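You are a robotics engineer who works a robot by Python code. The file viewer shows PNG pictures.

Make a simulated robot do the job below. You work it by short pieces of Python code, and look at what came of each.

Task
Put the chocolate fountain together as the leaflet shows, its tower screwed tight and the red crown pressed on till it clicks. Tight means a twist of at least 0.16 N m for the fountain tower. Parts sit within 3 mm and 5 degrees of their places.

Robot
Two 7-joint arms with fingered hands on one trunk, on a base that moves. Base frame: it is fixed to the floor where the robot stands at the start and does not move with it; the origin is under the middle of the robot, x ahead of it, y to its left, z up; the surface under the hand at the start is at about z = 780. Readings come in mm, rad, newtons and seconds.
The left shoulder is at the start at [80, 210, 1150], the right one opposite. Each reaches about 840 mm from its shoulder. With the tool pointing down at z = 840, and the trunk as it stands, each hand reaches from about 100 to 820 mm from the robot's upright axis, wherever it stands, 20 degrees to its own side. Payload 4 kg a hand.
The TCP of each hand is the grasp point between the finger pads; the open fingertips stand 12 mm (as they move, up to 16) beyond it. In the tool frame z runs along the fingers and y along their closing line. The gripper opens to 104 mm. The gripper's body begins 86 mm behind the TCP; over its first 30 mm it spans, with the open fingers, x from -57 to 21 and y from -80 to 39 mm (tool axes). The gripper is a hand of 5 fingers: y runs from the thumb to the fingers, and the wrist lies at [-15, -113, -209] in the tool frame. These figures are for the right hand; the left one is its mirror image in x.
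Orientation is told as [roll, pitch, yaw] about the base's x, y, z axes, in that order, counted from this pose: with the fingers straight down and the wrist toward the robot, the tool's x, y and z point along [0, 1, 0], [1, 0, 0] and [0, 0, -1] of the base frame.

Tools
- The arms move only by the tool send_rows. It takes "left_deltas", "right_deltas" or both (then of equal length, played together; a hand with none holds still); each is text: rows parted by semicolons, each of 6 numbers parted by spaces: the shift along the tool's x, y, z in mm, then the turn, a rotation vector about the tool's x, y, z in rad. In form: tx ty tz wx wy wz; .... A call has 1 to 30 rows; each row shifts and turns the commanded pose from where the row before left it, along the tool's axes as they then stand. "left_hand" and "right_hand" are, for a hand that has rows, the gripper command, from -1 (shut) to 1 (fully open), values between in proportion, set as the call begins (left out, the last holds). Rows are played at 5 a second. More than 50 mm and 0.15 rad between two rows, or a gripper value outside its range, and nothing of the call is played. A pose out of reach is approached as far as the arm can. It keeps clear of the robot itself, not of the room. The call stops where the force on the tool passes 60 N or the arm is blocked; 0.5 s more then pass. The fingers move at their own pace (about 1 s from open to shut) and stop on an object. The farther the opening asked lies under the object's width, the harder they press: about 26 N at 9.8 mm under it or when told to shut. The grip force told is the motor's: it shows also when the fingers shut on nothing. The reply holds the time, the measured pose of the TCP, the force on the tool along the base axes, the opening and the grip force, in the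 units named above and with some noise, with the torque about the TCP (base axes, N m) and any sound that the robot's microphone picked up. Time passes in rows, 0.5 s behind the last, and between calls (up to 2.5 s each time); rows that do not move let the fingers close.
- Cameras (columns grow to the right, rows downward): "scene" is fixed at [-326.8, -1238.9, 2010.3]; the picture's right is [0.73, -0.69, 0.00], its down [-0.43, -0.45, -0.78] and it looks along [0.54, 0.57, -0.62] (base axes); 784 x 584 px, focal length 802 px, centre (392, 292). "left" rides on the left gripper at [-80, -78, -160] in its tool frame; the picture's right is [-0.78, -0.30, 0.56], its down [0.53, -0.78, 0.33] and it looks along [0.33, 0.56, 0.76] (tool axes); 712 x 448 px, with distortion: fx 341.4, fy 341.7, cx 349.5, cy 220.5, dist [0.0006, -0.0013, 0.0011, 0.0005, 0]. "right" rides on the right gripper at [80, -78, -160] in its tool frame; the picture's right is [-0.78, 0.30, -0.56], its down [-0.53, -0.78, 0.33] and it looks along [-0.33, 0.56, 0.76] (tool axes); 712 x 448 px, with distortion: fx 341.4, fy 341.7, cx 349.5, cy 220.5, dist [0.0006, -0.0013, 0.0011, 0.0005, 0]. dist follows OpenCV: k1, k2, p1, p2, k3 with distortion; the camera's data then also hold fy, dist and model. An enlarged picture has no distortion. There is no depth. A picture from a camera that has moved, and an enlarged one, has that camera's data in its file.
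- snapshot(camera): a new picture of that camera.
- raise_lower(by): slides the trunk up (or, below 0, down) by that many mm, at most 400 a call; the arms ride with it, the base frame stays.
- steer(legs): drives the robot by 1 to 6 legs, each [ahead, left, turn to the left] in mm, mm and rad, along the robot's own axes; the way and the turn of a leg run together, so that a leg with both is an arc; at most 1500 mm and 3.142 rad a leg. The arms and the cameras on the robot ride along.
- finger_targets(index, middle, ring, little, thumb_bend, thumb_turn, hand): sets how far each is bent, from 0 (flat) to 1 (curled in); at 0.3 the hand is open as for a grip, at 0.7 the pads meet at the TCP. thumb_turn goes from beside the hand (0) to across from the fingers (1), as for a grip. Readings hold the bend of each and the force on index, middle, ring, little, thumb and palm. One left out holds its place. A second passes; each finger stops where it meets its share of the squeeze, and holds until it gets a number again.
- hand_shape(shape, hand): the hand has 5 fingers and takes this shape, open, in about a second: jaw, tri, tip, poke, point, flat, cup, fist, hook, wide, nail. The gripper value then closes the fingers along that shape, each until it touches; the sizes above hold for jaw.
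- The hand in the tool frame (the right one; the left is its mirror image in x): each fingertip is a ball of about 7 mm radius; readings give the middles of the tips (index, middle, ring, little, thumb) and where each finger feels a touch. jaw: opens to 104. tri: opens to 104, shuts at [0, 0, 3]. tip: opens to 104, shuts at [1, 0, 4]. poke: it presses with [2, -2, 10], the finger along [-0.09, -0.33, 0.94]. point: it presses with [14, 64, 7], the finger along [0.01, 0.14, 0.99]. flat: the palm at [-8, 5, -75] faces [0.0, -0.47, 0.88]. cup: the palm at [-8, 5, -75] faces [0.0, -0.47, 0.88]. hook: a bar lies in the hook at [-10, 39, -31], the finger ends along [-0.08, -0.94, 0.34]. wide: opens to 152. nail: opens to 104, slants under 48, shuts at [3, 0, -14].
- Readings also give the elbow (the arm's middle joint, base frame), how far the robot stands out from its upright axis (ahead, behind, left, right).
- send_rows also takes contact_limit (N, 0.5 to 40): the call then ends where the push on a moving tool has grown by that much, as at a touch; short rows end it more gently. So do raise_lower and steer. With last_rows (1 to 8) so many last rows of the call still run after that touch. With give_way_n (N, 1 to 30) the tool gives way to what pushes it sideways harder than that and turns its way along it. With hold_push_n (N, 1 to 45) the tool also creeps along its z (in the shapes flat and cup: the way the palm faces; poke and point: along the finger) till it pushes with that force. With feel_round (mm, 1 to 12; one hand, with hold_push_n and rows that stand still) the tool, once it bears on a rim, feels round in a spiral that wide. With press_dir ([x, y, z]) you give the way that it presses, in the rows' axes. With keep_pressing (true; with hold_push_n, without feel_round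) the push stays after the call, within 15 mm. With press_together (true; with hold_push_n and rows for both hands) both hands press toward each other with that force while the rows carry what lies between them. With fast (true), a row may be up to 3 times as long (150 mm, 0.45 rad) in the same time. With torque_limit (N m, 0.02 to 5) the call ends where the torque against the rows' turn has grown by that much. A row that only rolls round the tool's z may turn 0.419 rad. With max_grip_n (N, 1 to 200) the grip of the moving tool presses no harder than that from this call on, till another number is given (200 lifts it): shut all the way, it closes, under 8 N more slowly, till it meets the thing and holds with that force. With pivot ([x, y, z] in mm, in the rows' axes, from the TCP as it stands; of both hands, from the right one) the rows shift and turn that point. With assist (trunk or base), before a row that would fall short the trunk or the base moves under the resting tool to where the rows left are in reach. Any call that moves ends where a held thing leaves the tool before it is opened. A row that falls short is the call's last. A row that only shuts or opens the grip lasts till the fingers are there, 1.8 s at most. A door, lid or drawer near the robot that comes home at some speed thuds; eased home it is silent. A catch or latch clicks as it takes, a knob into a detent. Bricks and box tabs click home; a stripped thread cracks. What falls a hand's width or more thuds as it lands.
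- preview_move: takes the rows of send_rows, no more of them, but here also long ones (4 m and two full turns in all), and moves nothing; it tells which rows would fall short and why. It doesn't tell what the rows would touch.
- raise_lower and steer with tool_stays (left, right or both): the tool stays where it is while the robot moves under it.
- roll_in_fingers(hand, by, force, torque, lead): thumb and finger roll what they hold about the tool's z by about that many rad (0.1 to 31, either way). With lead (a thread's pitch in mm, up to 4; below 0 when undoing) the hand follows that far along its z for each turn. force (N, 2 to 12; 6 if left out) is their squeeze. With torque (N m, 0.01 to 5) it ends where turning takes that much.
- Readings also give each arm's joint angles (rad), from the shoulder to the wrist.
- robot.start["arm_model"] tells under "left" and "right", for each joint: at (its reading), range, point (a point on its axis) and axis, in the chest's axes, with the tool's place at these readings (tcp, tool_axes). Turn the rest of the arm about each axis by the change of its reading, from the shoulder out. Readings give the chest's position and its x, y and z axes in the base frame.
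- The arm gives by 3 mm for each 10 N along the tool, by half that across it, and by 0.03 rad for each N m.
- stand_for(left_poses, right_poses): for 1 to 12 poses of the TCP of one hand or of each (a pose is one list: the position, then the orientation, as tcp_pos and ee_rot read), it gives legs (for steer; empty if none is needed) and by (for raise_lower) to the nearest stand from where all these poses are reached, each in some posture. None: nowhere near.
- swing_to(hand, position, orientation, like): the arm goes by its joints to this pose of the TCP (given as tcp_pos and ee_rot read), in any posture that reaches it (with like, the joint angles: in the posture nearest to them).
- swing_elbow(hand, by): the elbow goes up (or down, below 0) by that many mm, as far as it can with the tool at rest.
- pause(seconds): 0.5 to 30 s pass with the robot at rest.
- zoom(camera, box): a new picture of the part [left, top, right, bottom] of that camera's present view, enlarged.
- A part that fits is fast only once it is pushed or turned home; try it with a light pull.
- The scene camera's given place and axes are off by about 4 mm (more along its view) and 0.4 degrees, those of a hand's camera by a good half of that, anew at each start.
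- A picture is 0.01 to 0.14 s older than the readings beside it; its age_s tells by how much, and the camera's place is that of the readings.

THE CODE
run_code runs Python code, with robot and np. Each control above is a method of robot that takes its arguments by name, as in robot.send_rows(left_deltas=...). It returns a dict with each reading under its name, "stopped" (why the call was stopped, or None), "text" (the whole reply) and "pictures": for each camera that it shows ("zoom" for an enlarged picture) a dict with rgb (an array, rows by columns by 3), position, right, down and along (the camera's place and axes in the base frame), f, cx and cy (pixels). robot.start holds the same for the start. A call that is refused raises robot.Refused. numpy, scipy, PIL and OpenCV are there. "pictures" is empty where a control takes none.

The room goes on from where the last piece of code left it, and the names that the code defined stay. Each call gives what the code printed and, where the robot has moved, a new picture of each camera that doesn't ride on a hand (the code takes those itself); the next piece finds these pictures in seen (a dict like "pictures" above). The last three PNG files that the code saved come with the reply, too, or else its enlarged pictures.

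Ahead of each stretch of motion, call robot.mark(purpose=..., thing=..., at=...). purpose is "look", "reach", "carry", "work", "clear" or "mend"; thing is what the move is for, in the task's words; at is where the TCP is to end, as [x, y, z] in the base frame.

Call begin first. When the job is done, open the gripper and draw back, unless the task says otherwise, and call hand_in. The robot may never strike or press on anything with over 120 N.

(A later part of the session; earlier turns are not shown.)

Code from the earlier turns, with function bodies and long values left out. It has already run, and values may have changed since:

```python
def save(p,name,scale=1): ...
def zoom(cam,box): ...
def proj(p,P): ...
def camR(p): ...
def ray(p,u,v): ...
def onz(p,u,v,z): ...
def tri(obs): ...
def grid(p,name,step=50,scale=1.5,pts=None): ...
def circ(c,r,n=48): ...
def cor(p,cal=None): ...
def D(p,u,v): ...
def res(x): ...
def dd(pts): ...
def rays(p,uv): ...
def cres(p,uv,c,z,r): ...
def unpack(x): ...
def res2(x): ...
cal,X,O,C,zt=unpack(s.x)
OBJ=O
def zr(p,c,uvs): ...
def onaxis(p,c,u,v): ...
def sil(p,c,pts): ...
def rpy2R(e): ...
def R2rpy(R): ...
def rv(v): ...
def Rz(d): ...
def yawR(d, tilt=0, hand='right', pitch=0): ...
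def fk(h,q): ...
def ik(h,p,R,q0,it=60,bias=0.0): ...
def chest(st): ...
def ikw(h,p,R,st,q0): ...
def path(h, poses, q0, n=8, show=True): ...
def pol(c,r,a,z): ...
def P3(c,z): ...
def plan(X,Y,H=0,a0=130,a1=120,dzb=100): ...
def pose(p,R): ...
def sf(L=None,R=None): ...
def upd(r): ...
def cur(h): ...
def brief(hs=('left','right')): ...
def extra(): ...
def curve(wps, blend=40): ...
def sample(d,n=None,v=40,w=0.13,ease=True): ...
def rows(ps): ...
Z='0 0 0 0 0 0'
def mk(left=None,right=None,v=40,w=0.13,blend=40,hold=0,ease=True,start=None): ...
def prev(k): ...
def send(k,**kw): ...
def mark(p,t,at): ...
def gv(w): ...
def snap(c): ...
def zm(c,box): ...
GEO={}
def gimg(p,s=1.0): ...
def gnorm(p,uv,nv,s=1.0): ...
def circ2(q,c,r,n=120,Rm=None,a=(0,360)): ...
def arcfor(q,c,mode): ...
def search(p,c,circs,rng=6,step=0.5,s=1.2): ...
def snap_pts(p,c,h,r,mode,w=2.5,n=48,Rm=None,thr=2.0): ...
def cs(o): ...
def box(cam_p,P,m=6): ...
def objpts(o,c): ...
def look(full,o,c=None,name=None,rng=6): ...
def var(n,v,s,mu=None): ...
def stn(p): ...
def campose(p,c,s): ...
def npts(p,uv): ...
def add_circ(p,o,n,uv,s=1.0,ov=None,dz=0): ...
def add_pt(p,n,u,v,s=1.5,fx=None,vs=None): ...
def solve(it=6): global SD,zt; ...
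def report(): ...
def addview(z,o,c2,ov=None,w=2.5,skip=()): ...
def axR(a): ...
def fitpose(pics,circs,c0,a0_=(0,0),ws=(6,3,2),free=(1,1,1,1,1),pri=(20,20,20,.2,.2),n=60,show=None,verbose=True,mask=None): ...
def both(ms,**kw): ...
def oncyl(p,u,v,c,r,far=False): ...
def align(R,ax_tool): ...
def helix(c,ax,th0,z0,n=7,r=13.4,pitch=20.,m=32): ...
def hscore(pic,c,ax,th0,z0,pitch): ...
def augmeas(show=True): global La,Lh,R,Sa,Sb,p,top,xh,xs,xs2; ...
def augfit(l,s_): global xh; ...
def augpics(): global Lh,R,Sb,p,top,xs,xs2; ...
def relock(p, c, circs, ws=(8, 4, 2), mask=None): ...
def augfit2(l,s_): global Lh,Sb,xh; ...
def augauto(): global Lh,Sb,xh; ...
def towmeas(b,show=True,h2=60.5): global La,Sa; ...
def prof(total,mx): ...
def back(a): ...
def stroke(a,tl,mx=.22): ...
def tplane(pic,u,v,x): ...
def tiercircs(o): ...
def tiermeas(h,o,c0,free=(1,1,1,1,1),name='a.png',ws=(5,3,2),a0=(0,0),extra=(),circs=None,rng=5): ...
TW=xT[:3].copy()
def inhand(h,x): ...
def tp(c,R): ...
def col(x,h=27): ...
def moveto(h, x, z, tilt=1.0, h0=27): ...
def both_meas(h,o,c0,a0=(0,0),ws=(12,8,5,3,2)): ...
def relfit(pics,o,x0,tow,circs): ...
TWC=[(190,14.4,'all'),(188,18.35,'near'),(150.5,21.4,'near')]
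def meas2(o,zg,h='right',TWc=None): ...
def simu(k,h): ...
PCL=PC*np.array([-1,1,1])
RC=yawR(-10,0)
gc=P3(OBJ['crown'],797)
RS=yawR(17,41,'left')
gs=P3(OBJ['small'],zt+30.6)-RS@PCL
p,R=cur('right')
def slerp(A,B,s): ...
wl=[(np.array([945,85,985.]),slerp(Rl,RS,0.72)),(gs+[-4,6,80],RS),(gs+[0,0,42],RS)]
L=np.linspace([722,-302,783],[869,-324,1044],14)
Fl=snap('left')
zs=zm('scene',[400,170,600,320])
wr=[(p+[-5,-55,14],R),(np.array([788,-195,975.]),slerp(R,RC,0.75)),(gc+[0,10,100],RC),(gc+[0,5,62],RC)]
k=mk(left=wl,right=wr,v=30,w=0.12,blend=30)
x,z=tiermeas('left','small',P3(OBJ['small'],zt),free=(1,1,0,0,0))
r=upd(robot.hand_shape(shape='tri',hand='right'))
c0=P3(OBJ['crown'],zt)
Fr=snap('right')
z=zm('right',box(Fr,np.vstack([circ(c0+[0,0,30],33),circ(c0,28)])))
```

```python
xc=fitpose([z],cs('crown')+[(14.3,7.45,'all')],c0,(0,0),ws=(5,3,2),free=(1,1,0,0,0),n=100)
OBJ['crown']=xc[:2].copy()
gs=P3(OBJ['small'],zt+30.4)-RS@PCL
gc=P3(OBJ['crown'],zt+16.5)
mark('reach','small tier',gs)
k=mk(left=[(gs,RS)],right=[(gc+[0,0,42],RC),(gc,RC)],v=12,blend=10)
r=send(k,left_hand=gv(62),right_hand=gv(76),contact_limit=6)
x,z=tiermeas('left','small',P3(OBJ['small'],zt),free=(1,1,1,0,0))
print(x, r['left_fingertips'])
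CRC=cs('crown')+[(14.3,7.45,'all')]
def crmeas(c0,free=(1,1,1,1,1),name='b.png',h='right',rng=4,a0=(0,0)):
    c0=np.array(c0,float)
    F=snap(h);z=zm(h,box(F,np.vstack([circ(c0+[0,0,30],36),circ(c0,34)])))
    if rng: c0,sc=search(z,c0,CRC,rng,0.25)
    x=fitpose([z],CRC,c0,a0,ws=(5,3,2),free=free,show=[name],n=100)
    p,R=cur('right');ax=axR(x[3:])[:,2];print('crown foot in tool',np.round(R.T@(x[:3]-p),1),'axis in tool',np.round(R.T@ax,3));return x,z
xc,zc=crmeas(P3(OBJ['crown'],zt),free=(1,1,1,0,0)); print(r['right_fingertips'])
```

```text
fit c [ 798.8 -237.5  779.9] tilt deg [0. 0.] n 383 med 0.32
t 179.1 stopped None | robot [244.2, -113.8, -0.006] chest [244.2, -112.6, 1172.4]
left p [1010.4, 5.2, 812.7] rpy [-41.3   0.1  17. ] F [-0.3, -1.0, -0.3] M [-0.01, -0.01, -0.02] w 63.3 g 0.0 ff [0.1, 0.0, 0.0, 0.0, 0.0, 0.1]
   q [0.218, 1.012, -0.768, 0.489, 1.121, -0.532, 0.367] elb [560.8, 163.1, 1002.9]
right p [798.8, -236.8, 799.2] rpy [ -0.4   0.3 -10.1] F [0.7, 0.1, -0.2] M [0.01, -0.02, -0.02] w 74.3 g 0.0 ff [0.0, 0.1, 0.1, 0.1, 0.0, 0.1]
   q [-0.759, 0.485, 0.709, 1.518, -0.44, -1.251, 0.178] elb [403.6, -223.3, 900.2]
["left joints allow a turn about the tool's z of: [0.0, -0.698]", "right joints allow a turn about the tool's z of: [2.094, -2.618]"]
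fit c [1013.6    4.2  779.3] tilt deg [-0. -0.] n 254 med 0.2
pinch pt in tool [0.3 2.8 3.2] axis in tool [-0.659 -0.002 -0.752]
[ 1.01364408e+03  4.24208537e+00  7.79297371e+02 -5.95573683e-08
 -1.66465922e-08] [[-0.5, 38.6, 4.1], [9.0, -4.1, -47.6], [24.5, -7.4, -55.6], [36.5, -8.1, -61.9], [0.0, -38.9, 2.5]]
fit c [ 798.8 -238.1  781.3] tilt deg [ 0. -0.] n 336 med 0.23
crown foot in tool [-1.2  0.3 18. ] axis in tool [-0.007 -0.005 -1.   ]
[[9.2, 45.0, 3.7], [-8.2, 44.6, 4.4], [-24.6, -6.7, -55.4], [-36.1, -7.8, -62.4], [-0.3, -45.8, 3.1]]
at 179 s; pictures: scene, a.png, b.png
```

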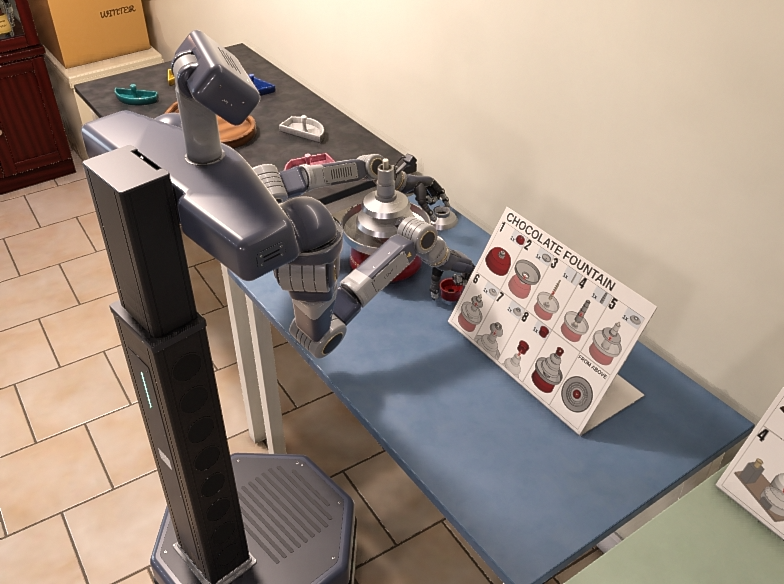

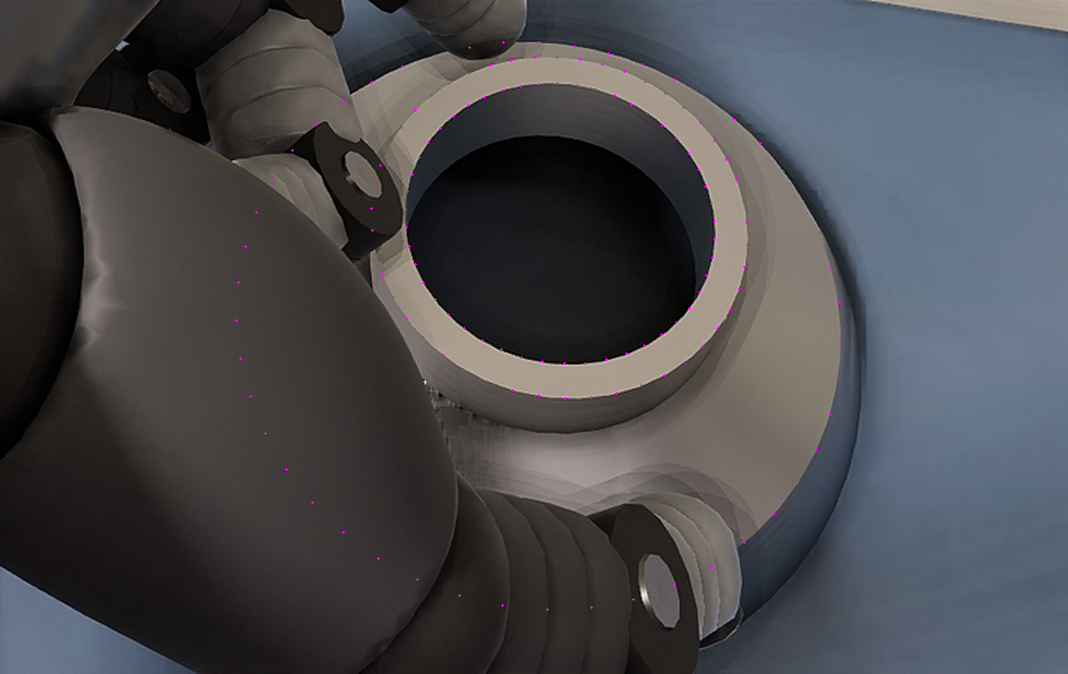

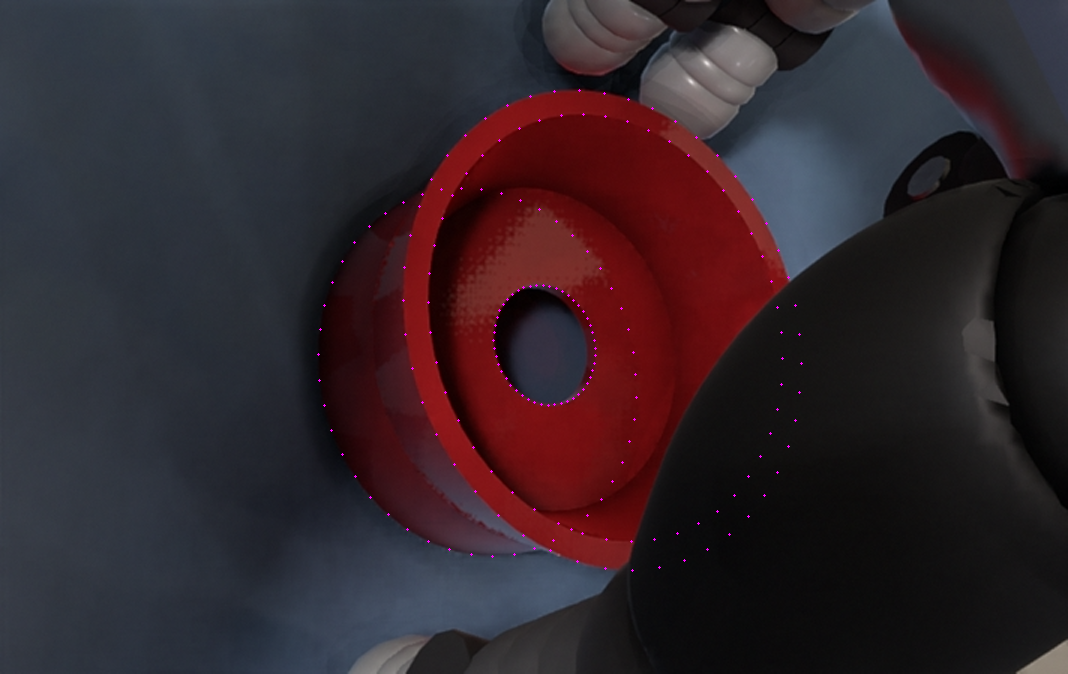

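```python
p,R=cur('left')
mark('work','small tier',p+R@[0,2.8,0])
r=send({'left_deltas':'0.2 2.8 0.2 0 0 0; '+Z},left_hand=-1,max_grip_n=14)
print(r['left_fingertips'])
x,z=tiermeas('left','small',x[:3],free=(1,1,1,1,1))
```

```text
t 179.9 stopped None | robot [244.2, -113.8, -0.006] chest [244.1, -112.5, 1172.4]
left p [1013.4, 6.8, 811.5] rpy [-41.3   0.1  17.2] F [0.4, 0.8, -0.3] M [0.0, -0.01, -0.02] w 42.5 g 2.4 ff [1.2, 0.0, 0.0, 0.0, 1.0, 0.0]
   q [0.206, 1.025, -0.756, 0.456, 1.141, -0.529, 0.335] elb [564.0, 159.6, 1003.6]
["left joints allow a turn about the tool's z of: [0.0, -0.698]"]
[[-0.1, 28.1, 4.5], [9.0, -4.1, -47.6], [24.5, -7.4, -55.6], [36.5, -8.1, -61.9], [0.7, -30.7, 2.7]]
fit c [1012.3    3.5  778.9] tilt deg [-0.08  0.01] n 256 med 0.2
pinch pt in tool [-0.9 -2.   3.2] axis in tool [-0.659 -0.002 -0.752]
at 180 s; pictures: scene, a.png
```

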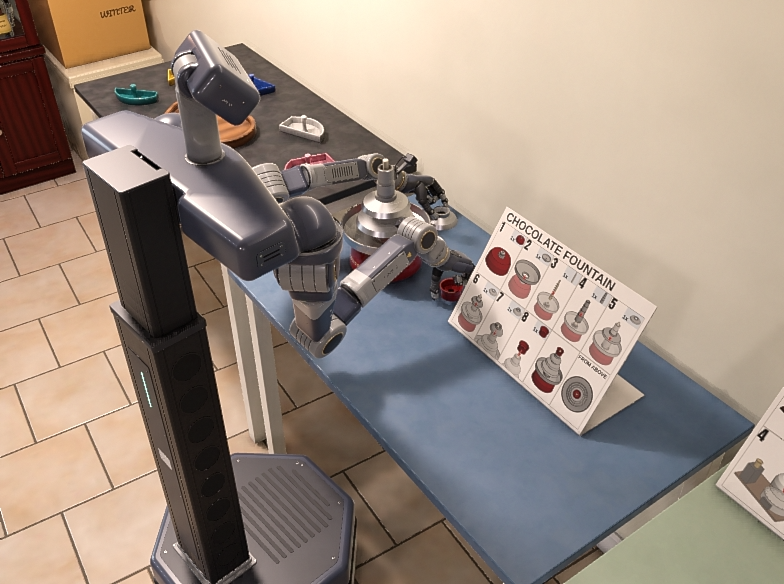

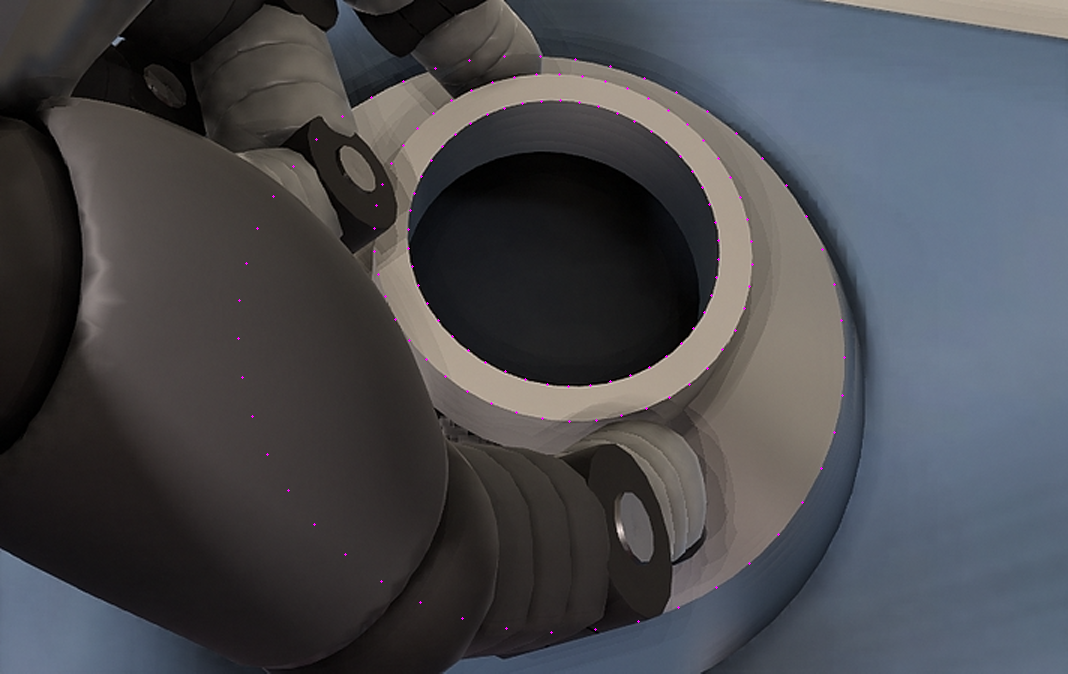

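```python
p,R=cur('left')
mark('carry','small tier',p+[0,0,30])
k=mk(left=[(p+[0,0,30],R)],v=10); k['left_deltas']=Z+'; '+k['left_deltas']
r=send(k)
x,z=tiermeas('left','small',x[:3]+[0,0,30],free=(1,1,1,1,1))
cT,aT=inhand('left',x); print(cT,aT)
```

```text
t 181.2 stopped None | robot [244.2, -113.8, -0.006] chest [245.5, -112.0, 1171.8]
left p [1013.4, 6.4, 841.8] rpy [-41.1   0.1  17. ] F [0.6, -1.2, -0.7] M [0.01, 0.0, 0.02] w 38.6 g 14.2 ff [14.2, 0.0, 0.0, 0.0, 14.1, 0.1]
   q [0.246, 1.038, -0.784, 0.564, 1.052, -0.595, 0.468] elb [562.9, 173.8, 1007.5]
["left joints allow a turn about the tool's z of: [0.0, -0.873]"]
fit c [1011.2    5.9  809.8] tilt deg [ 0.24 -0.51] n 256 med 0.21
pinch pt in tool [ 0.7 -2.2  1. ] axis in tool [-0.665 -0.001 -0.747]
[21.1832091  -2.20847758 23.95025837] [-6.65117251e-01 -6.55863125e-04 -7.46738651e-01]
at 181 s; pictures: scene, a.png
```

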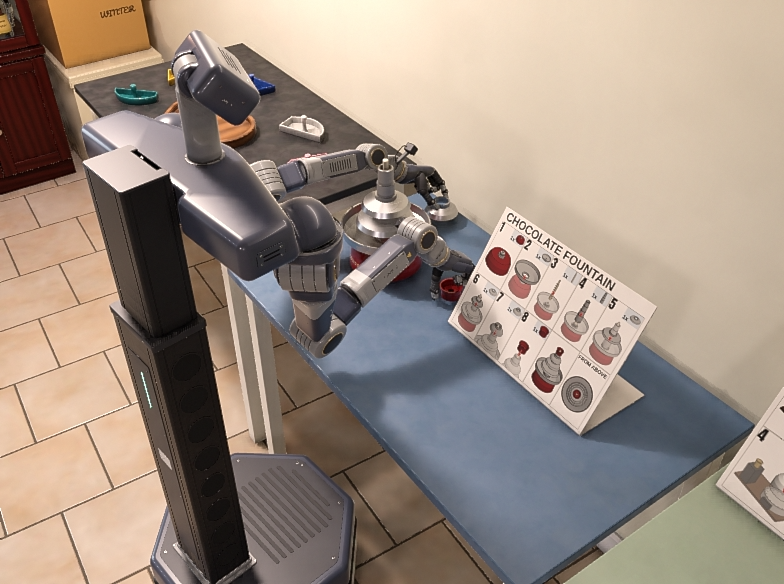

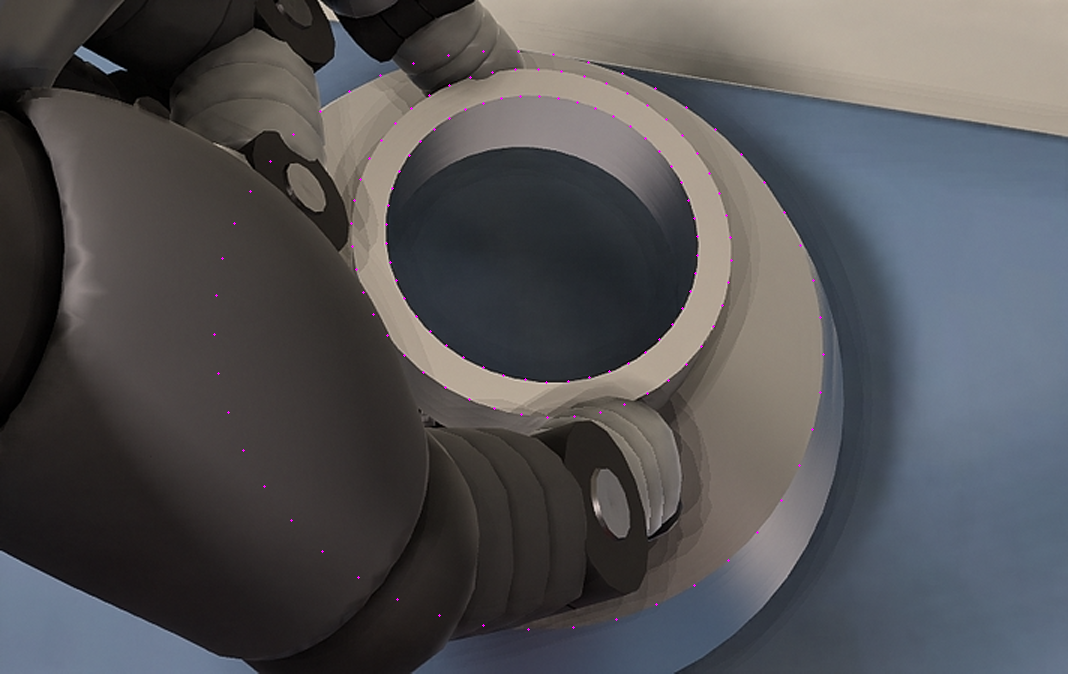

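```python
p,R=cur('left'); R0=align(R,aT)
Rt=Rz(-12)@R0; Rh=Rz(-5)@R0
wp=[(tp([990,3,985],R0),R0),(tp([915,-10,1102],Rh),Rh),(tp(P3(TW,1102),Rt),Rt),(tp(P3(TW,1041),Rt),Rt)]
k=mk(left=wp,v=30,blend=25); prev(k)
for p_,R_ in simu(k,'left'):
    f=p_+R_@cT; print(np.round(f),round(np.linalg.norm(f[:2]-TW[:2]),1))
```

```text
{'left_deltas': 19}
every row is in reach
left fingertips at the last pose, as now bent (base frame): [[802.0, -30.0, 1070.0], [769.0, 15.0, 1110.0], [765.0, 31.0, 1104.0], [763.0, 43.0, 1101.0], [748.0, -34.0, 1071.0]]
[1010.    6.  821.] 237.6
[1007.    5.  844.] 234.8
[1004.    5.  873.] 231.3
[1000.    4.  902.] 227.8
[997.   4. 931.] 224.3
[993.   3. 959.] 220.8
[986.   2. 987.] 213.7
[ 972.   -0. 1013.] 199.6
[ 957.   -3. 1037.] 183.8
[ 941.   -6. 1061.] 168.0
[ 925.   -8. 1086.] 152.0
[ 902.  -12. 1101.] 128.0
[ 873.  -16. 1102.] 99.1
[ 844.  -21. 1102.] 70.1
[ 816.  -25. 1102.] 41.1
[ 787.  -29. 1100.] 12.4
[ 775.  -31. 1076.] 0.1
[ 775.  -31. 1053.] 0.1
[ 775.  -31. 1041.] 0.1
at 181 s; pictures: scene
```

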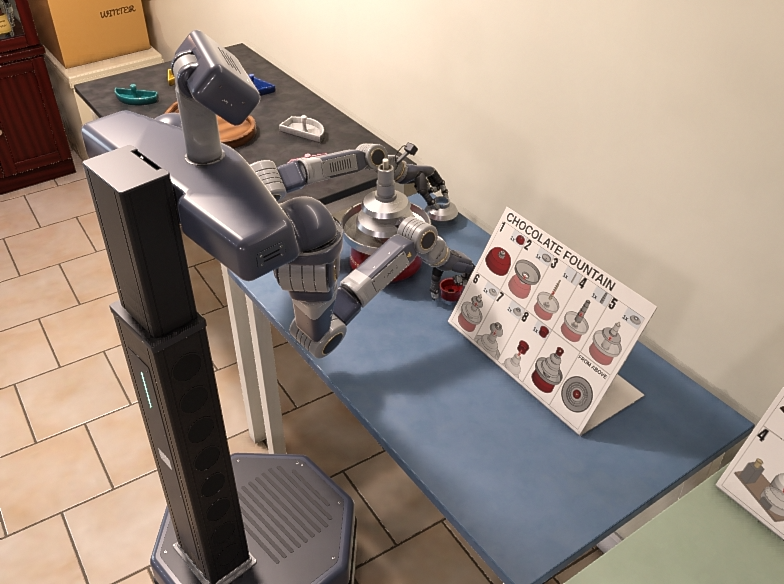

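```python
mark('carry','small tier',wp[-1][0])
r=send(k)
brief(['right'])
p,R=cur('left');c0=p+R@cT;print('foot by hand',c0)
x,z=tiermeas('left','small',c0,free=(1,1,1,1,1))
print(x, TWC)
Fl=snap('left'); grid(cor(Fl),'b.png',0,1.5,[circ(TW+[0,0,h],r) for h,r,m in TWC])
```

```text
t 185.5 stopped None | robot [244.2, -113.8, -0.006] chest [244.9, -111.4, 1170.5]
left p [777.1, -31.0, 1074.1] rpy [-41.8   0.2   4.6] F [-0.4, -0.2, 0.4] M [0.01, 0.01, 0.01] w 37.6 g 14.2 ff [13.8, 0.0, 0.0, 0.0, 13.6, 0.0]
   q [0.698, 1.056, -0.86, 1.845, 1.007, -1.393, 1.079] elb [509.4, 272.4, 1011.8]
["left joints allow a turn about the tool's z of: [3.316, -2.443]"]
t 185.5 stopped None | robot [244.2, -113.8, -0.006] chest [244.9, -111.4, 1170.5]
right p [799.0, -236.9, 799.1] rpy [ -0.3   0.3 -10.1] F [-0.6, -0.3, 0.1] M [0.0, 0.01, 0.02] w 74.3 g 0.0 ff [0.0, 0.0, 0.1, 0.0, 0.1, 0.0]
   q [-0.757, 0.489, 0.707, 1.518, -0.44, -1.253, 0.176] elb [403.4, -226.5, 895.5]
foot by hand [ 774.81533155  -31.33820148 1042.13304039]
fit c [ 774.6  -32.8 1040.7] tilt deg [-0.7  -0.64] n 251 med 0.22
pinch pt in tool [ 0.3 -3.1  3.2] axis in tool [-0.674 -0.016 -0.739]
[ 7.74554701e+02 -3.27915830e+01  1.04073272e+03 -1.22464701e-02
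 -1.11450832e-02] [(190, 14.4, 'all'), (188, 18.35, 'near'), (150.5, 21.4, 'near')]
at 185 s; pictures: scene, a.png, b.png
```

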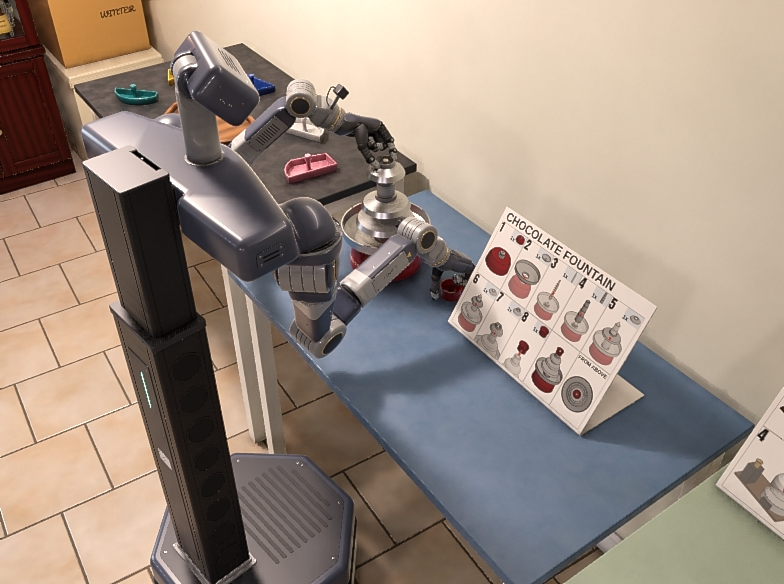

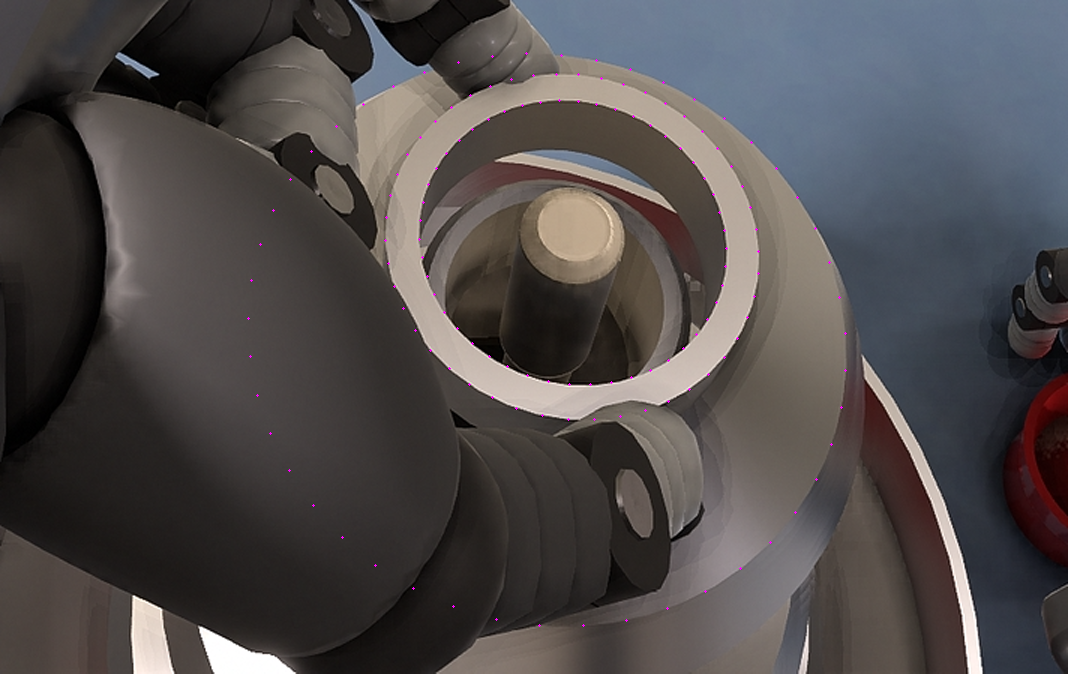

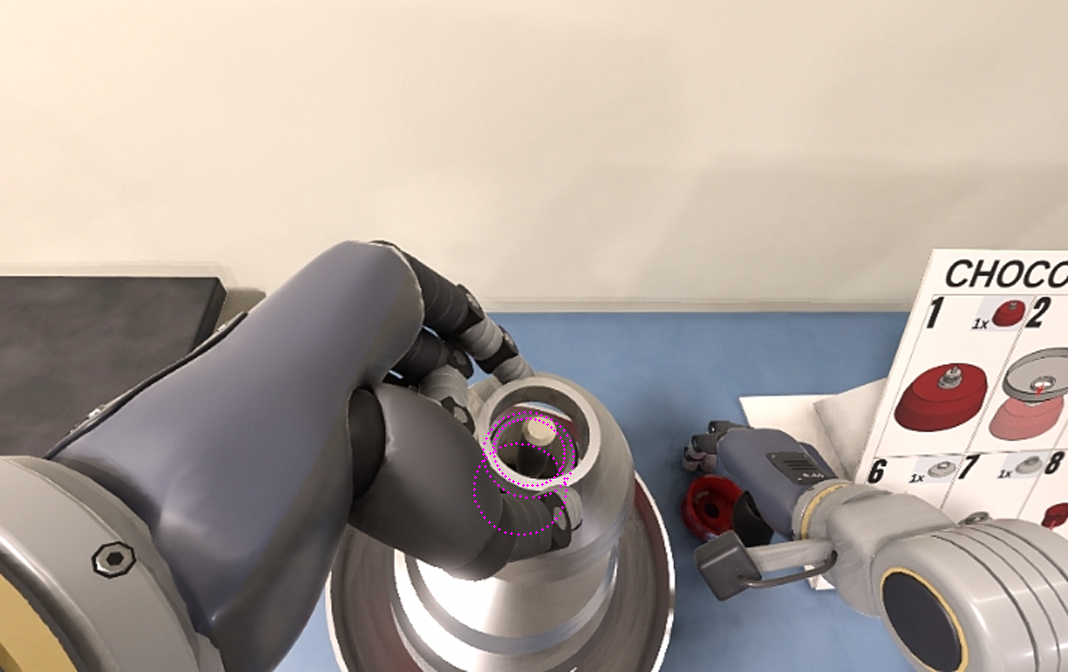

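```python
circs=[(190,14.4,'all'),(190,16.35,'all')]
cc,sc=search(z,TW.copy(),circs,4,0.25); print(cc-TW,sc)
xt=fitpose([z],circs,cc,(0,0),ws=(4,2),free=(1,1,0,0,0),n=100)
grid(cor(z),'a.png',0,1.5,[circ(xt[:3]+[0,0,h],r) for h,r,m in circs]+[circ(xt[:3]+[0,0,188],18.35)]+[circ([0,0,20.3],18.9)@axR(x[3:]).T+x[:3]])
print('tower',xt[:3],'collar bottom',col(x,20.3),'offset',col(x,20.3)[:2]-xt[:2])
```

```text
[ 3.65 -4.1   0.  ] 2.949768683643161
fit c [778.7 -35.3 865.1] tilt deg [ 0. -0.] n 113 med 0.78
tower [778.71445893 -35.30244651 865.14109083] collar bottom [ 774.30610862  -33.01781782 1061.0299332 ] offset [-4.40835031  2.28462869]
at 185 s; pictures: a.png
```

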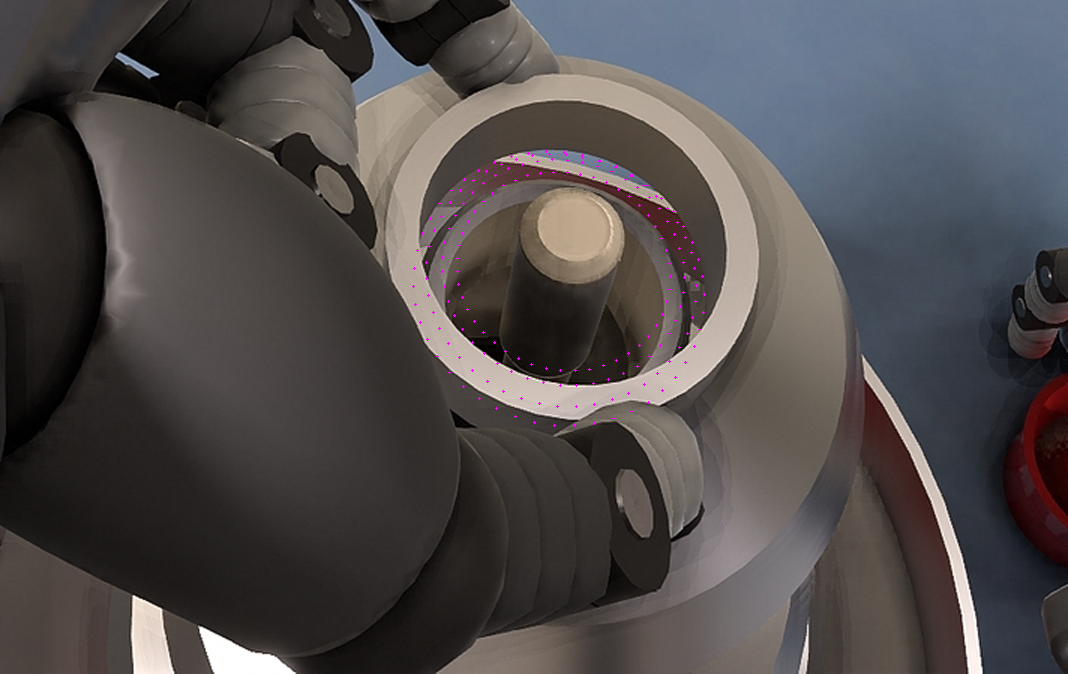

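```python
pts=np.array([onz(D(z,u,v),1055) if False else 0 for u,v in []])
from scipy.optimize import least_squares
def bp(pic,u,v,zz,s=1.5):
    q=cor(pic); uu=(u+.5)/s-.5; vv=(v+.5)/s-.5
    d=np.array(q['along'])+np.array(q['right'])*(uu-q['cx'])/q['f']+np.array(q['down'])*(vv-q['cy'])/q.get('fy',q['f'])
    o=np.array(q['position']); return o+d*(zz-o[2])/d[2]
P=np.array([bp(z,u,v,1055) for u,v in [(445,290),(663,305),(488,216),(640,370),(525,202),(655,268),(455,252)]])
s=least_squares(lambda c:np.linalg.norm(P[:,:2]-c[:2],axis=1)-c[2],[775,-31,14.4]);print(s.x,s.fun)
xt=fitpose([z],[(190,14.4,'all')],P3(s.x[:2],TW[2]),(0,0),ws=(3,2),free=(1,1,0,0,0),n=100)
grid(cor(z),'a.png',0,1.5,[circ(xt[:3]+[0,0,h],r) for h,r,m in circs]+[circ(xt[:3]+[0,0,188],18.35)])
print('tower',xt[:3],'collar bottom',col(x,20.3),'offset',col(x,20.3)[:2]-xt[:2])
```

```text
[774.6434805  -33.09784705  14.56663806] [-0.05241646 -0.00870984  0.06768709 -0.00284426 -0.09059574  0.0295702
  0.057309  ]
fit c [774.8 -33.2 865.1] tilt deg [-0. -0.] n 68 med 0.51
tower [774.82889346 -33.22533014 865.14109083] collar bottom [ 774.30610862  -33.01781782 1061.0299332 ] offset [-0.52278484  0.20751232]
at 185 s; pictures: a.png
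```

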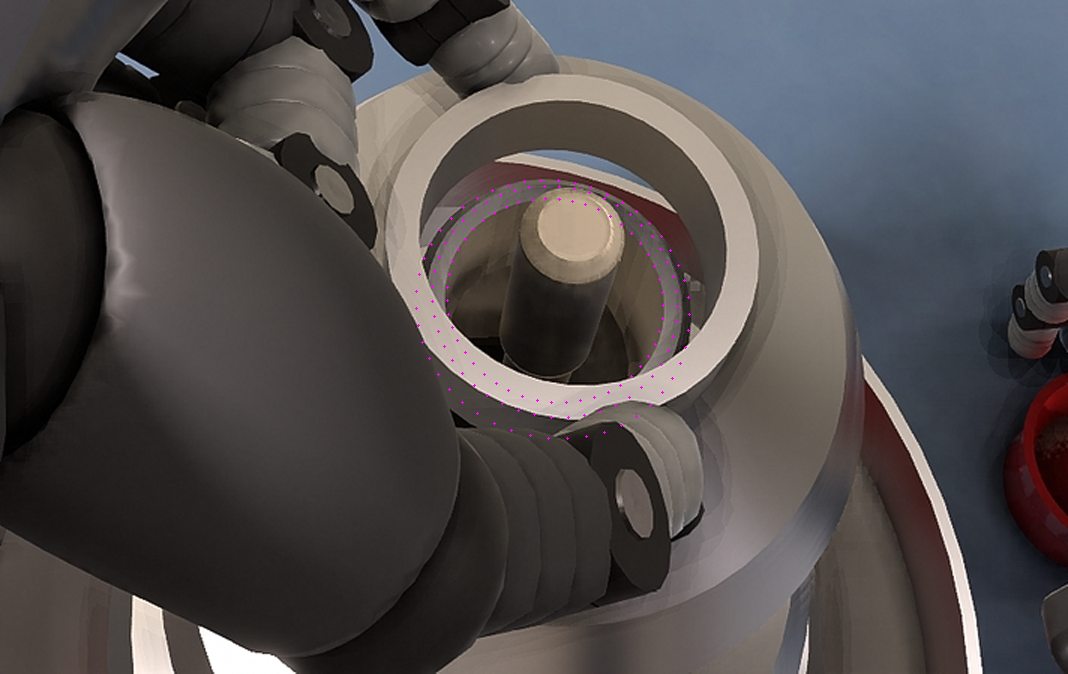

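```python
p,R=cur('left'); cT,aT=inhand('left',x)
Q=axR(-0.7*x[3:]); cb=col(x,20.3)
R1=Q@R; p1=cb+[0.5,-0.2,0]+Q@(p-cb)
pe=p1+[0,0,993.0-x[2]]
mark('carry','small tier',pe)
k=mk(left=[(p1+[0,0,-2],R1),(pe,R1)],v=3.2,blend=1,ease=False)
r=send(k,contact_limit=4)
p,R=cur('left');c0=p+R@cT;print('foot by hand',c0)
Fl=snap('left');Pp=np.vstack([circ(c0+[0,0,12],48),circ(TW+[0,0,190],19),circ(TW+[0,0,211],8)])
z=zm('left',box(Fl,Pp))
zr=relock(z,TW,TWC)
print(type(zr))
grid(cor(z),'a.png',0,1.5,[circ(TW+[0,0,h],r) for h,r,m in TWC]+[circ(c0+[0,0,h],r) for h,r,m in tiercircs('small')])
zs=zm('scene',[330,130,450,260]);grid(cor(zs),'b.png',0,1.2,[circ(P3(TW,995.3+h),r) for h,r,m in tiercircs('small')])
```

```text
t 188.7 stopped None | robot [244.2, -113.8, -0.006] chest [243.6, -110.1, 1171.6]
left p [777.1, -30.6, 1029.9] rpy [-42.1   0.4   4.7] F [-0.6, 0.7, 3.3] M [-0.03, -0.06, -0.02] w 38.4 g 13.5 ff [15.0, 0.1, 0.0, 0.0, 13.9, 0.0]
   q [0.747, 0.916, -0.941, 1.857, 0.934, -1.307, 1.009] elb [483.8, 270.0, 982.7]
["left joints allow a turn about the tool's z of: [3.316, -2.443]"]
foot by hand [774.43901484 -32.57389037 996.55203358]
<class 'dict'>
at 189 s; pictures: scene, a.png, b.png
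```

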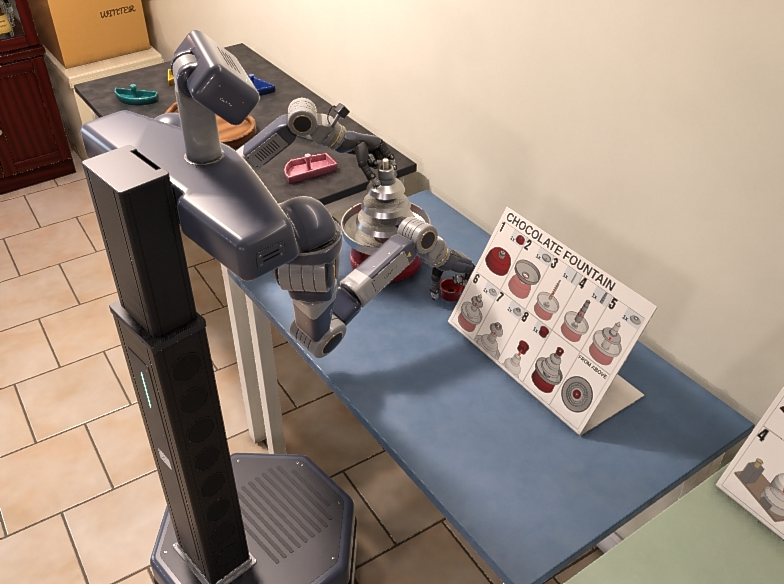

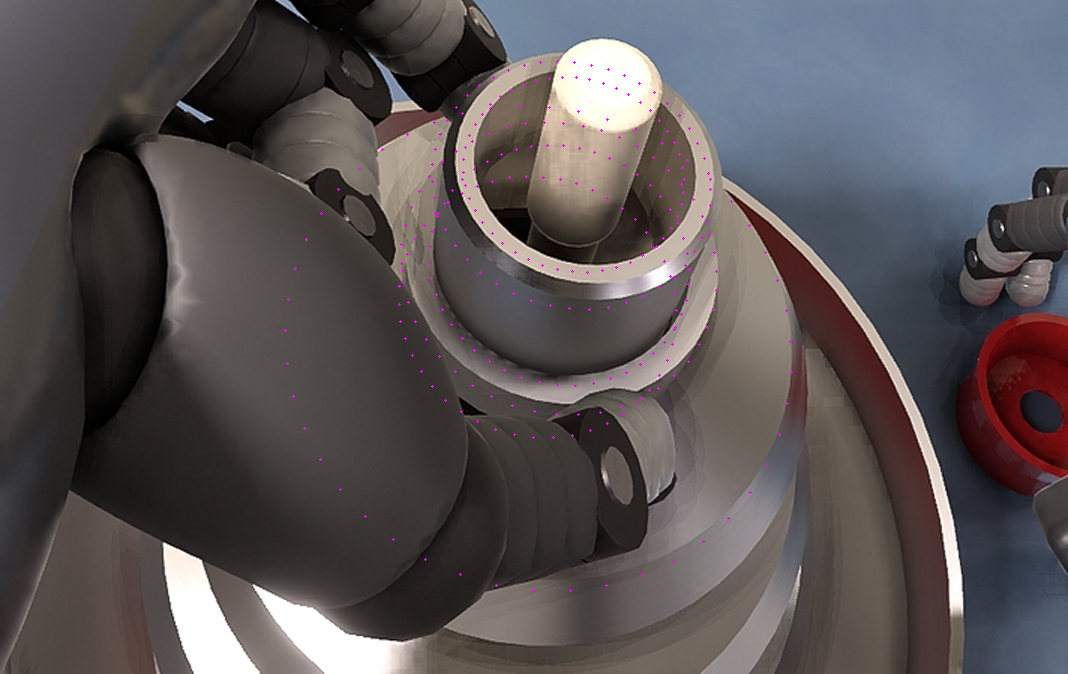

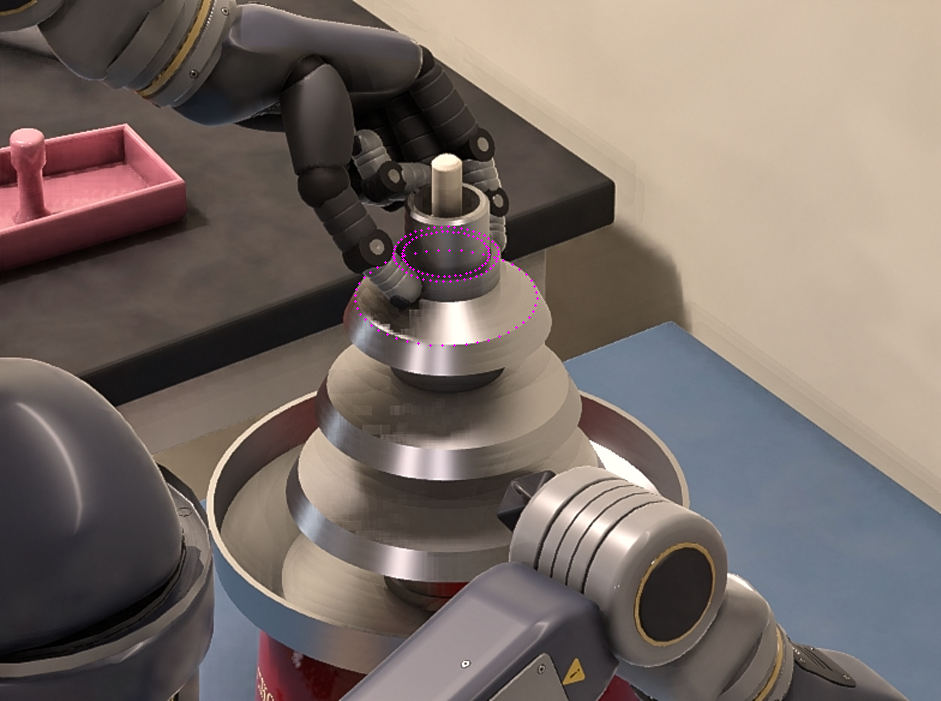

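```python
p,R=cur('right')
mark('reach','red crown',p+R@[-1,0.3,1.8])
r=send({'left_deltas':Z,'right_deltas':'-1.0 0.3 1.8 0 0 0'},left_hand=gv(66),right_hand=gv(62))
mark('work','red crown',cur('right')[0])
r=send({'right_deltas':Z+'; '+Z},right_hand=-1,max_grip_n=30)
print(r['right_fingertips'],r['left_fingertips'],r['left_grip_width'])
xc,zc=crmeas(P3(OBJ['crown'],zt),name='a.png')
```

```text
t 189.4 stopped None | robot [244.1, -113.8, -0.006] chest [243.7, -110.2, 1171.5]
left p [776.7, -30.8, 1026.8] rpy [-42.    0.5   4.6] F [-0.1, 0.1, 1.5] M [-0.03, 0.04, 0.02] w 44.7 g 0.0 ff [0.6, 0.0, 0.0, 0.1, 0.2, 0.1]
   q [0.747, 0.911, -0.944, 1.855, 0.932, -1.306, 1.005] elb [480.0, 265.0, 977.8]
right p [799.9, -237.2, 795.2] rpy [ -0.3   0.3 -10.1] F [-0.8, 0.7, 0.9] M [0.01, -0.04, -0.01] w 62.6 g 0.0 ff [0.0, 0.0, 0.0, 0.0, 0.0, 0.0]
   q [-0.757, 0.48, 0.71, 1.511, -0.436, -1.241, 0.18] elb [402.4, -226.6, 896.9]
["left joints allow a turn about the tool's z of: [3.316, -2.443]", "right joints allow a turn about the tool's z of: [2.094, -2.618]"]
t 191.2 stopped None | robot [244.2, -113.8, -0.006] chest [243.8, -110.1, 1171.6]
right p [799.9, -237.1, 795.6] rpy [ -0.3   0.3 -10.1] F [0.2, 1.6, 1.0] M [0.0, -0.05, 0.0] w 37.1 g 26.3 ff [12.6, 11.1, 0.0, 0.0, 24.6, 0.0]
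   q [-0.757, 0.48, 0.71, 1.513, -0.436, -1.241, 0.18] elb [402.4, -226.6, 896.9]
["right joints allow a turn about the tool's z of: [2.094, -2.618]"]
[[8.5, 27.8, 3.9], [-9.1, 26.3, 3.3], [-24.8, -7.6, -62.8], [-36.0, -7.3, -67.5], [0.3, -27.2, 3.0]] [[-0.9, 40.8, 4.1], [9.4, -3.6, -46.0], [24.7, -7.2, -54.5], [35.7, -8.5, -62.0], [-0.3, -41.7, 2.7]] 67.9
fit c [ 797.6 -237.8  781. ] tilt deg [1.01 0.53] n 300 med 0.26
crown foot in tool [-1.  -2.  14.6] axis in tool [ 0.007  0.011 -1.   ]
at 191 s; pictures: scene, a.png
```

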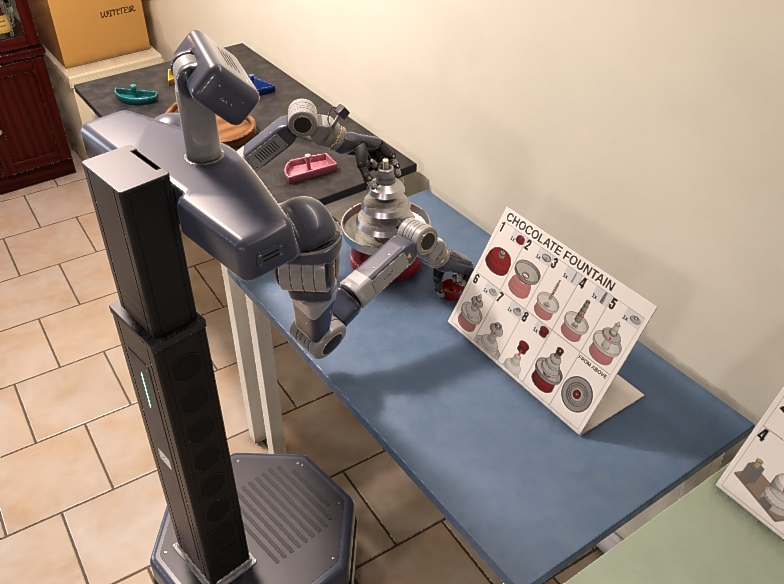

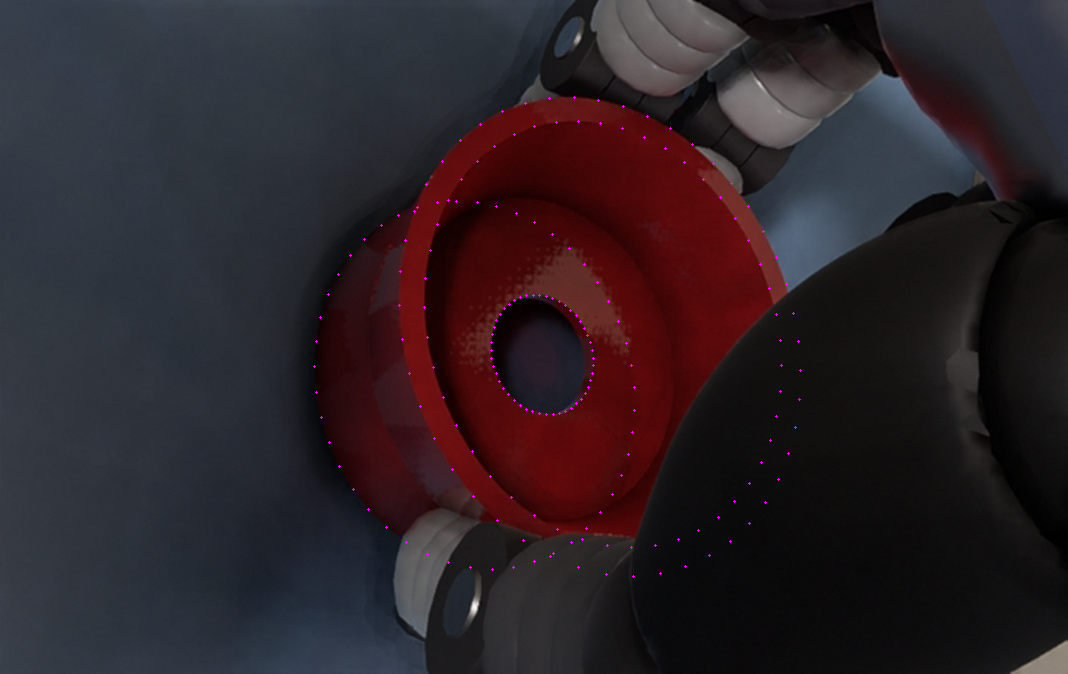

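```python
cT,aT=inhand('right',xc); print(cT,aT)
p,R=cur('right'); pl,Rl=cur('left')
R0=R
Rt=align(yawR(0,0),aT*np.array([.5,.5,1]))
RL=yawR(-55,28,'left'); pL=np.array([790,160,1010.])
wl=[(pl+[-4,55,12],Rl),(pL,RL)]
wr=[(p+[0,8,110],R),(np.array([795,-195,1060.]),slerp(R,Rt,0.5)),(tp([785,-120,1100],Rt),Rt),(tp(P3(TW,1100),Rt),Rt),(tp(P3(TW,1072),Rt),Rt)]
k=mk(left=wl,right=wr,v=30,w=0.12,blend=20)
prev(k)
for (a,A),(b,B) in zip(simu(k,'left'),simu(k,'right')):
    ca=a+A@[-80,-78,-160];cb=b+B@[80,-78,-160];f=b+B@cT
    print(np.round(a),np.round(ca),'|',np.round(f),round(np.linalg.norm(f[:2]-TW[:2])),np.round(cb),'cams',round(np.linalg.norm(ca-cb)))
cam=pL+RL@[-80,-78,-160]; d=RL.T@(P3(TW,1055)-cam)
al=np.array([0.33,0.56,0.76]);ri=np.array([-0.78,-0.30,0.56]);dn=np.array([0.53,-0.78,0.33])
print(cam,349+341*d@ri/(d@al),220+341*d@dn/(d@al),np.linalg.norm(d))
```

```text
[-1.03837931 -2.02124183 14.64302313] [ 0.00716597  0.01076967 -0.99991633]
{'left_deltas': 18, 'right_deltas': 18}
every row is in reach
left fingertips at the last pose, as now bent (base frame): [[812.0, 126.0, 1005.0], [812.0, 182.0, 1046.0], [825.0, 194.0, 1045.0], [835.0, 203.0, 1046.0], [764.0, 194.0, 1006.0]]
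right fingertips at the last pose, as now bent (base frame): [[803.0, -22.0, 1083.0], [803.0, -41.0, 1084.0], [767.0, -56.0, 1148.0], [767.0, -67.0, 1154.0], [749.0, -31.0, 1083.0]]
[ 776.  -23. 1028.] [ 696.   18. 1202.] | [ 798. -237.  792.] 207 [ 738. -143.  967.] cams 288
[ 775.   -8. 1032.] [ 695.   33. 1205.] | [ 798. -235.  815.] 205 [ 738. -142.  990.] cams 280
[ 773.   11. 1036.] [ 693.   52. 1209.] | [ 798. -233.  844.] 203 [ 738. -139. 1018.] cams 274
[ 773.   29. 1037.] [ 694.   73. 1211.] | [ 798. -231.  872.] 201 [ 738. -137. 1047.] cams 270
[ 774.   40. 1035.] [ 697.   86. 1209.] | [ 797. -227.  901.] 197 [ 737. -134. 1075.] cams 260
[ 776.   50. 1033.] [ 701.   99. 1207.] | [ 796. -222.  929.] 191 [ 735. -129. 1103.] cams 253
[ 777.   59. 1031.] [ 704.  111. 1205.] | [ 796. -215.  956.] 185 [ 732. -124. 1131.] cams 248
[ 778.   69. 1029.] [ 708.  123. 1203.] | [ 795. -209.  984.] 179 [ 730. -119. 1159.] cams 248
[ 779.   79. 1027.] [ 712.  136. 1201.] | [ 794. -203. 1012.] 173 [ 727. -114. 1187.] cams 251
[ 781.   89. 1025.] [ 716.  148. 1200.] | [ 793. -195. 1039.] 165 [ 724. -107. 1214.] cams 256
[ 782.   99. 1023.] [ 720.  159. 1198.] | [ 791. -176. 1060.] 145 [ 720.  -90. 1235.] cams 252
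[ 783.  109. 1021.] [ 725.  171. 1196.] | [ 788. -153. 1077.] 122 [ 715.  -69. 1251.] cams 246
[ 785.  119. 1019.] [ 729.  182. 1195.] | [ 786. -129. 1093.] 98 [ 710.  -48. 1267.] cams 242
[ 786.  128. 1017.] [ 734.  193. 1193.] | [ 783. -102. 1100.] 71 [ 706.  -21. 1275.] cams 231
[ 787.  138. 1015.] [ 738.  204. 1192.] | [ 780.  -73. 1100.] 42 [ 703.    7. 1275.] cams 216
[ 788.  148. 1013.] [ 743.  214. 1190.] | [ 777.  -45. 1099.] 14 [ 700.   35. 1274.] cams 202
[ 789.  156. 1011.] [ 747.  222. 1189.] | [ 775.  -31. 1083.] 0 [ 698.   49. 1258.] cams 193
[ 790.  160. 1010.] [ 749.  226. 1189.] | [ 775.  -31. 1072.] 0 [ 698.   49. 1247.] cams 193
[ 748.93054637  226.4632769  1188.82933988] 445.7310335657469 20.40192949705363 291.59972436629585
at 191 s; pictures: scene
```

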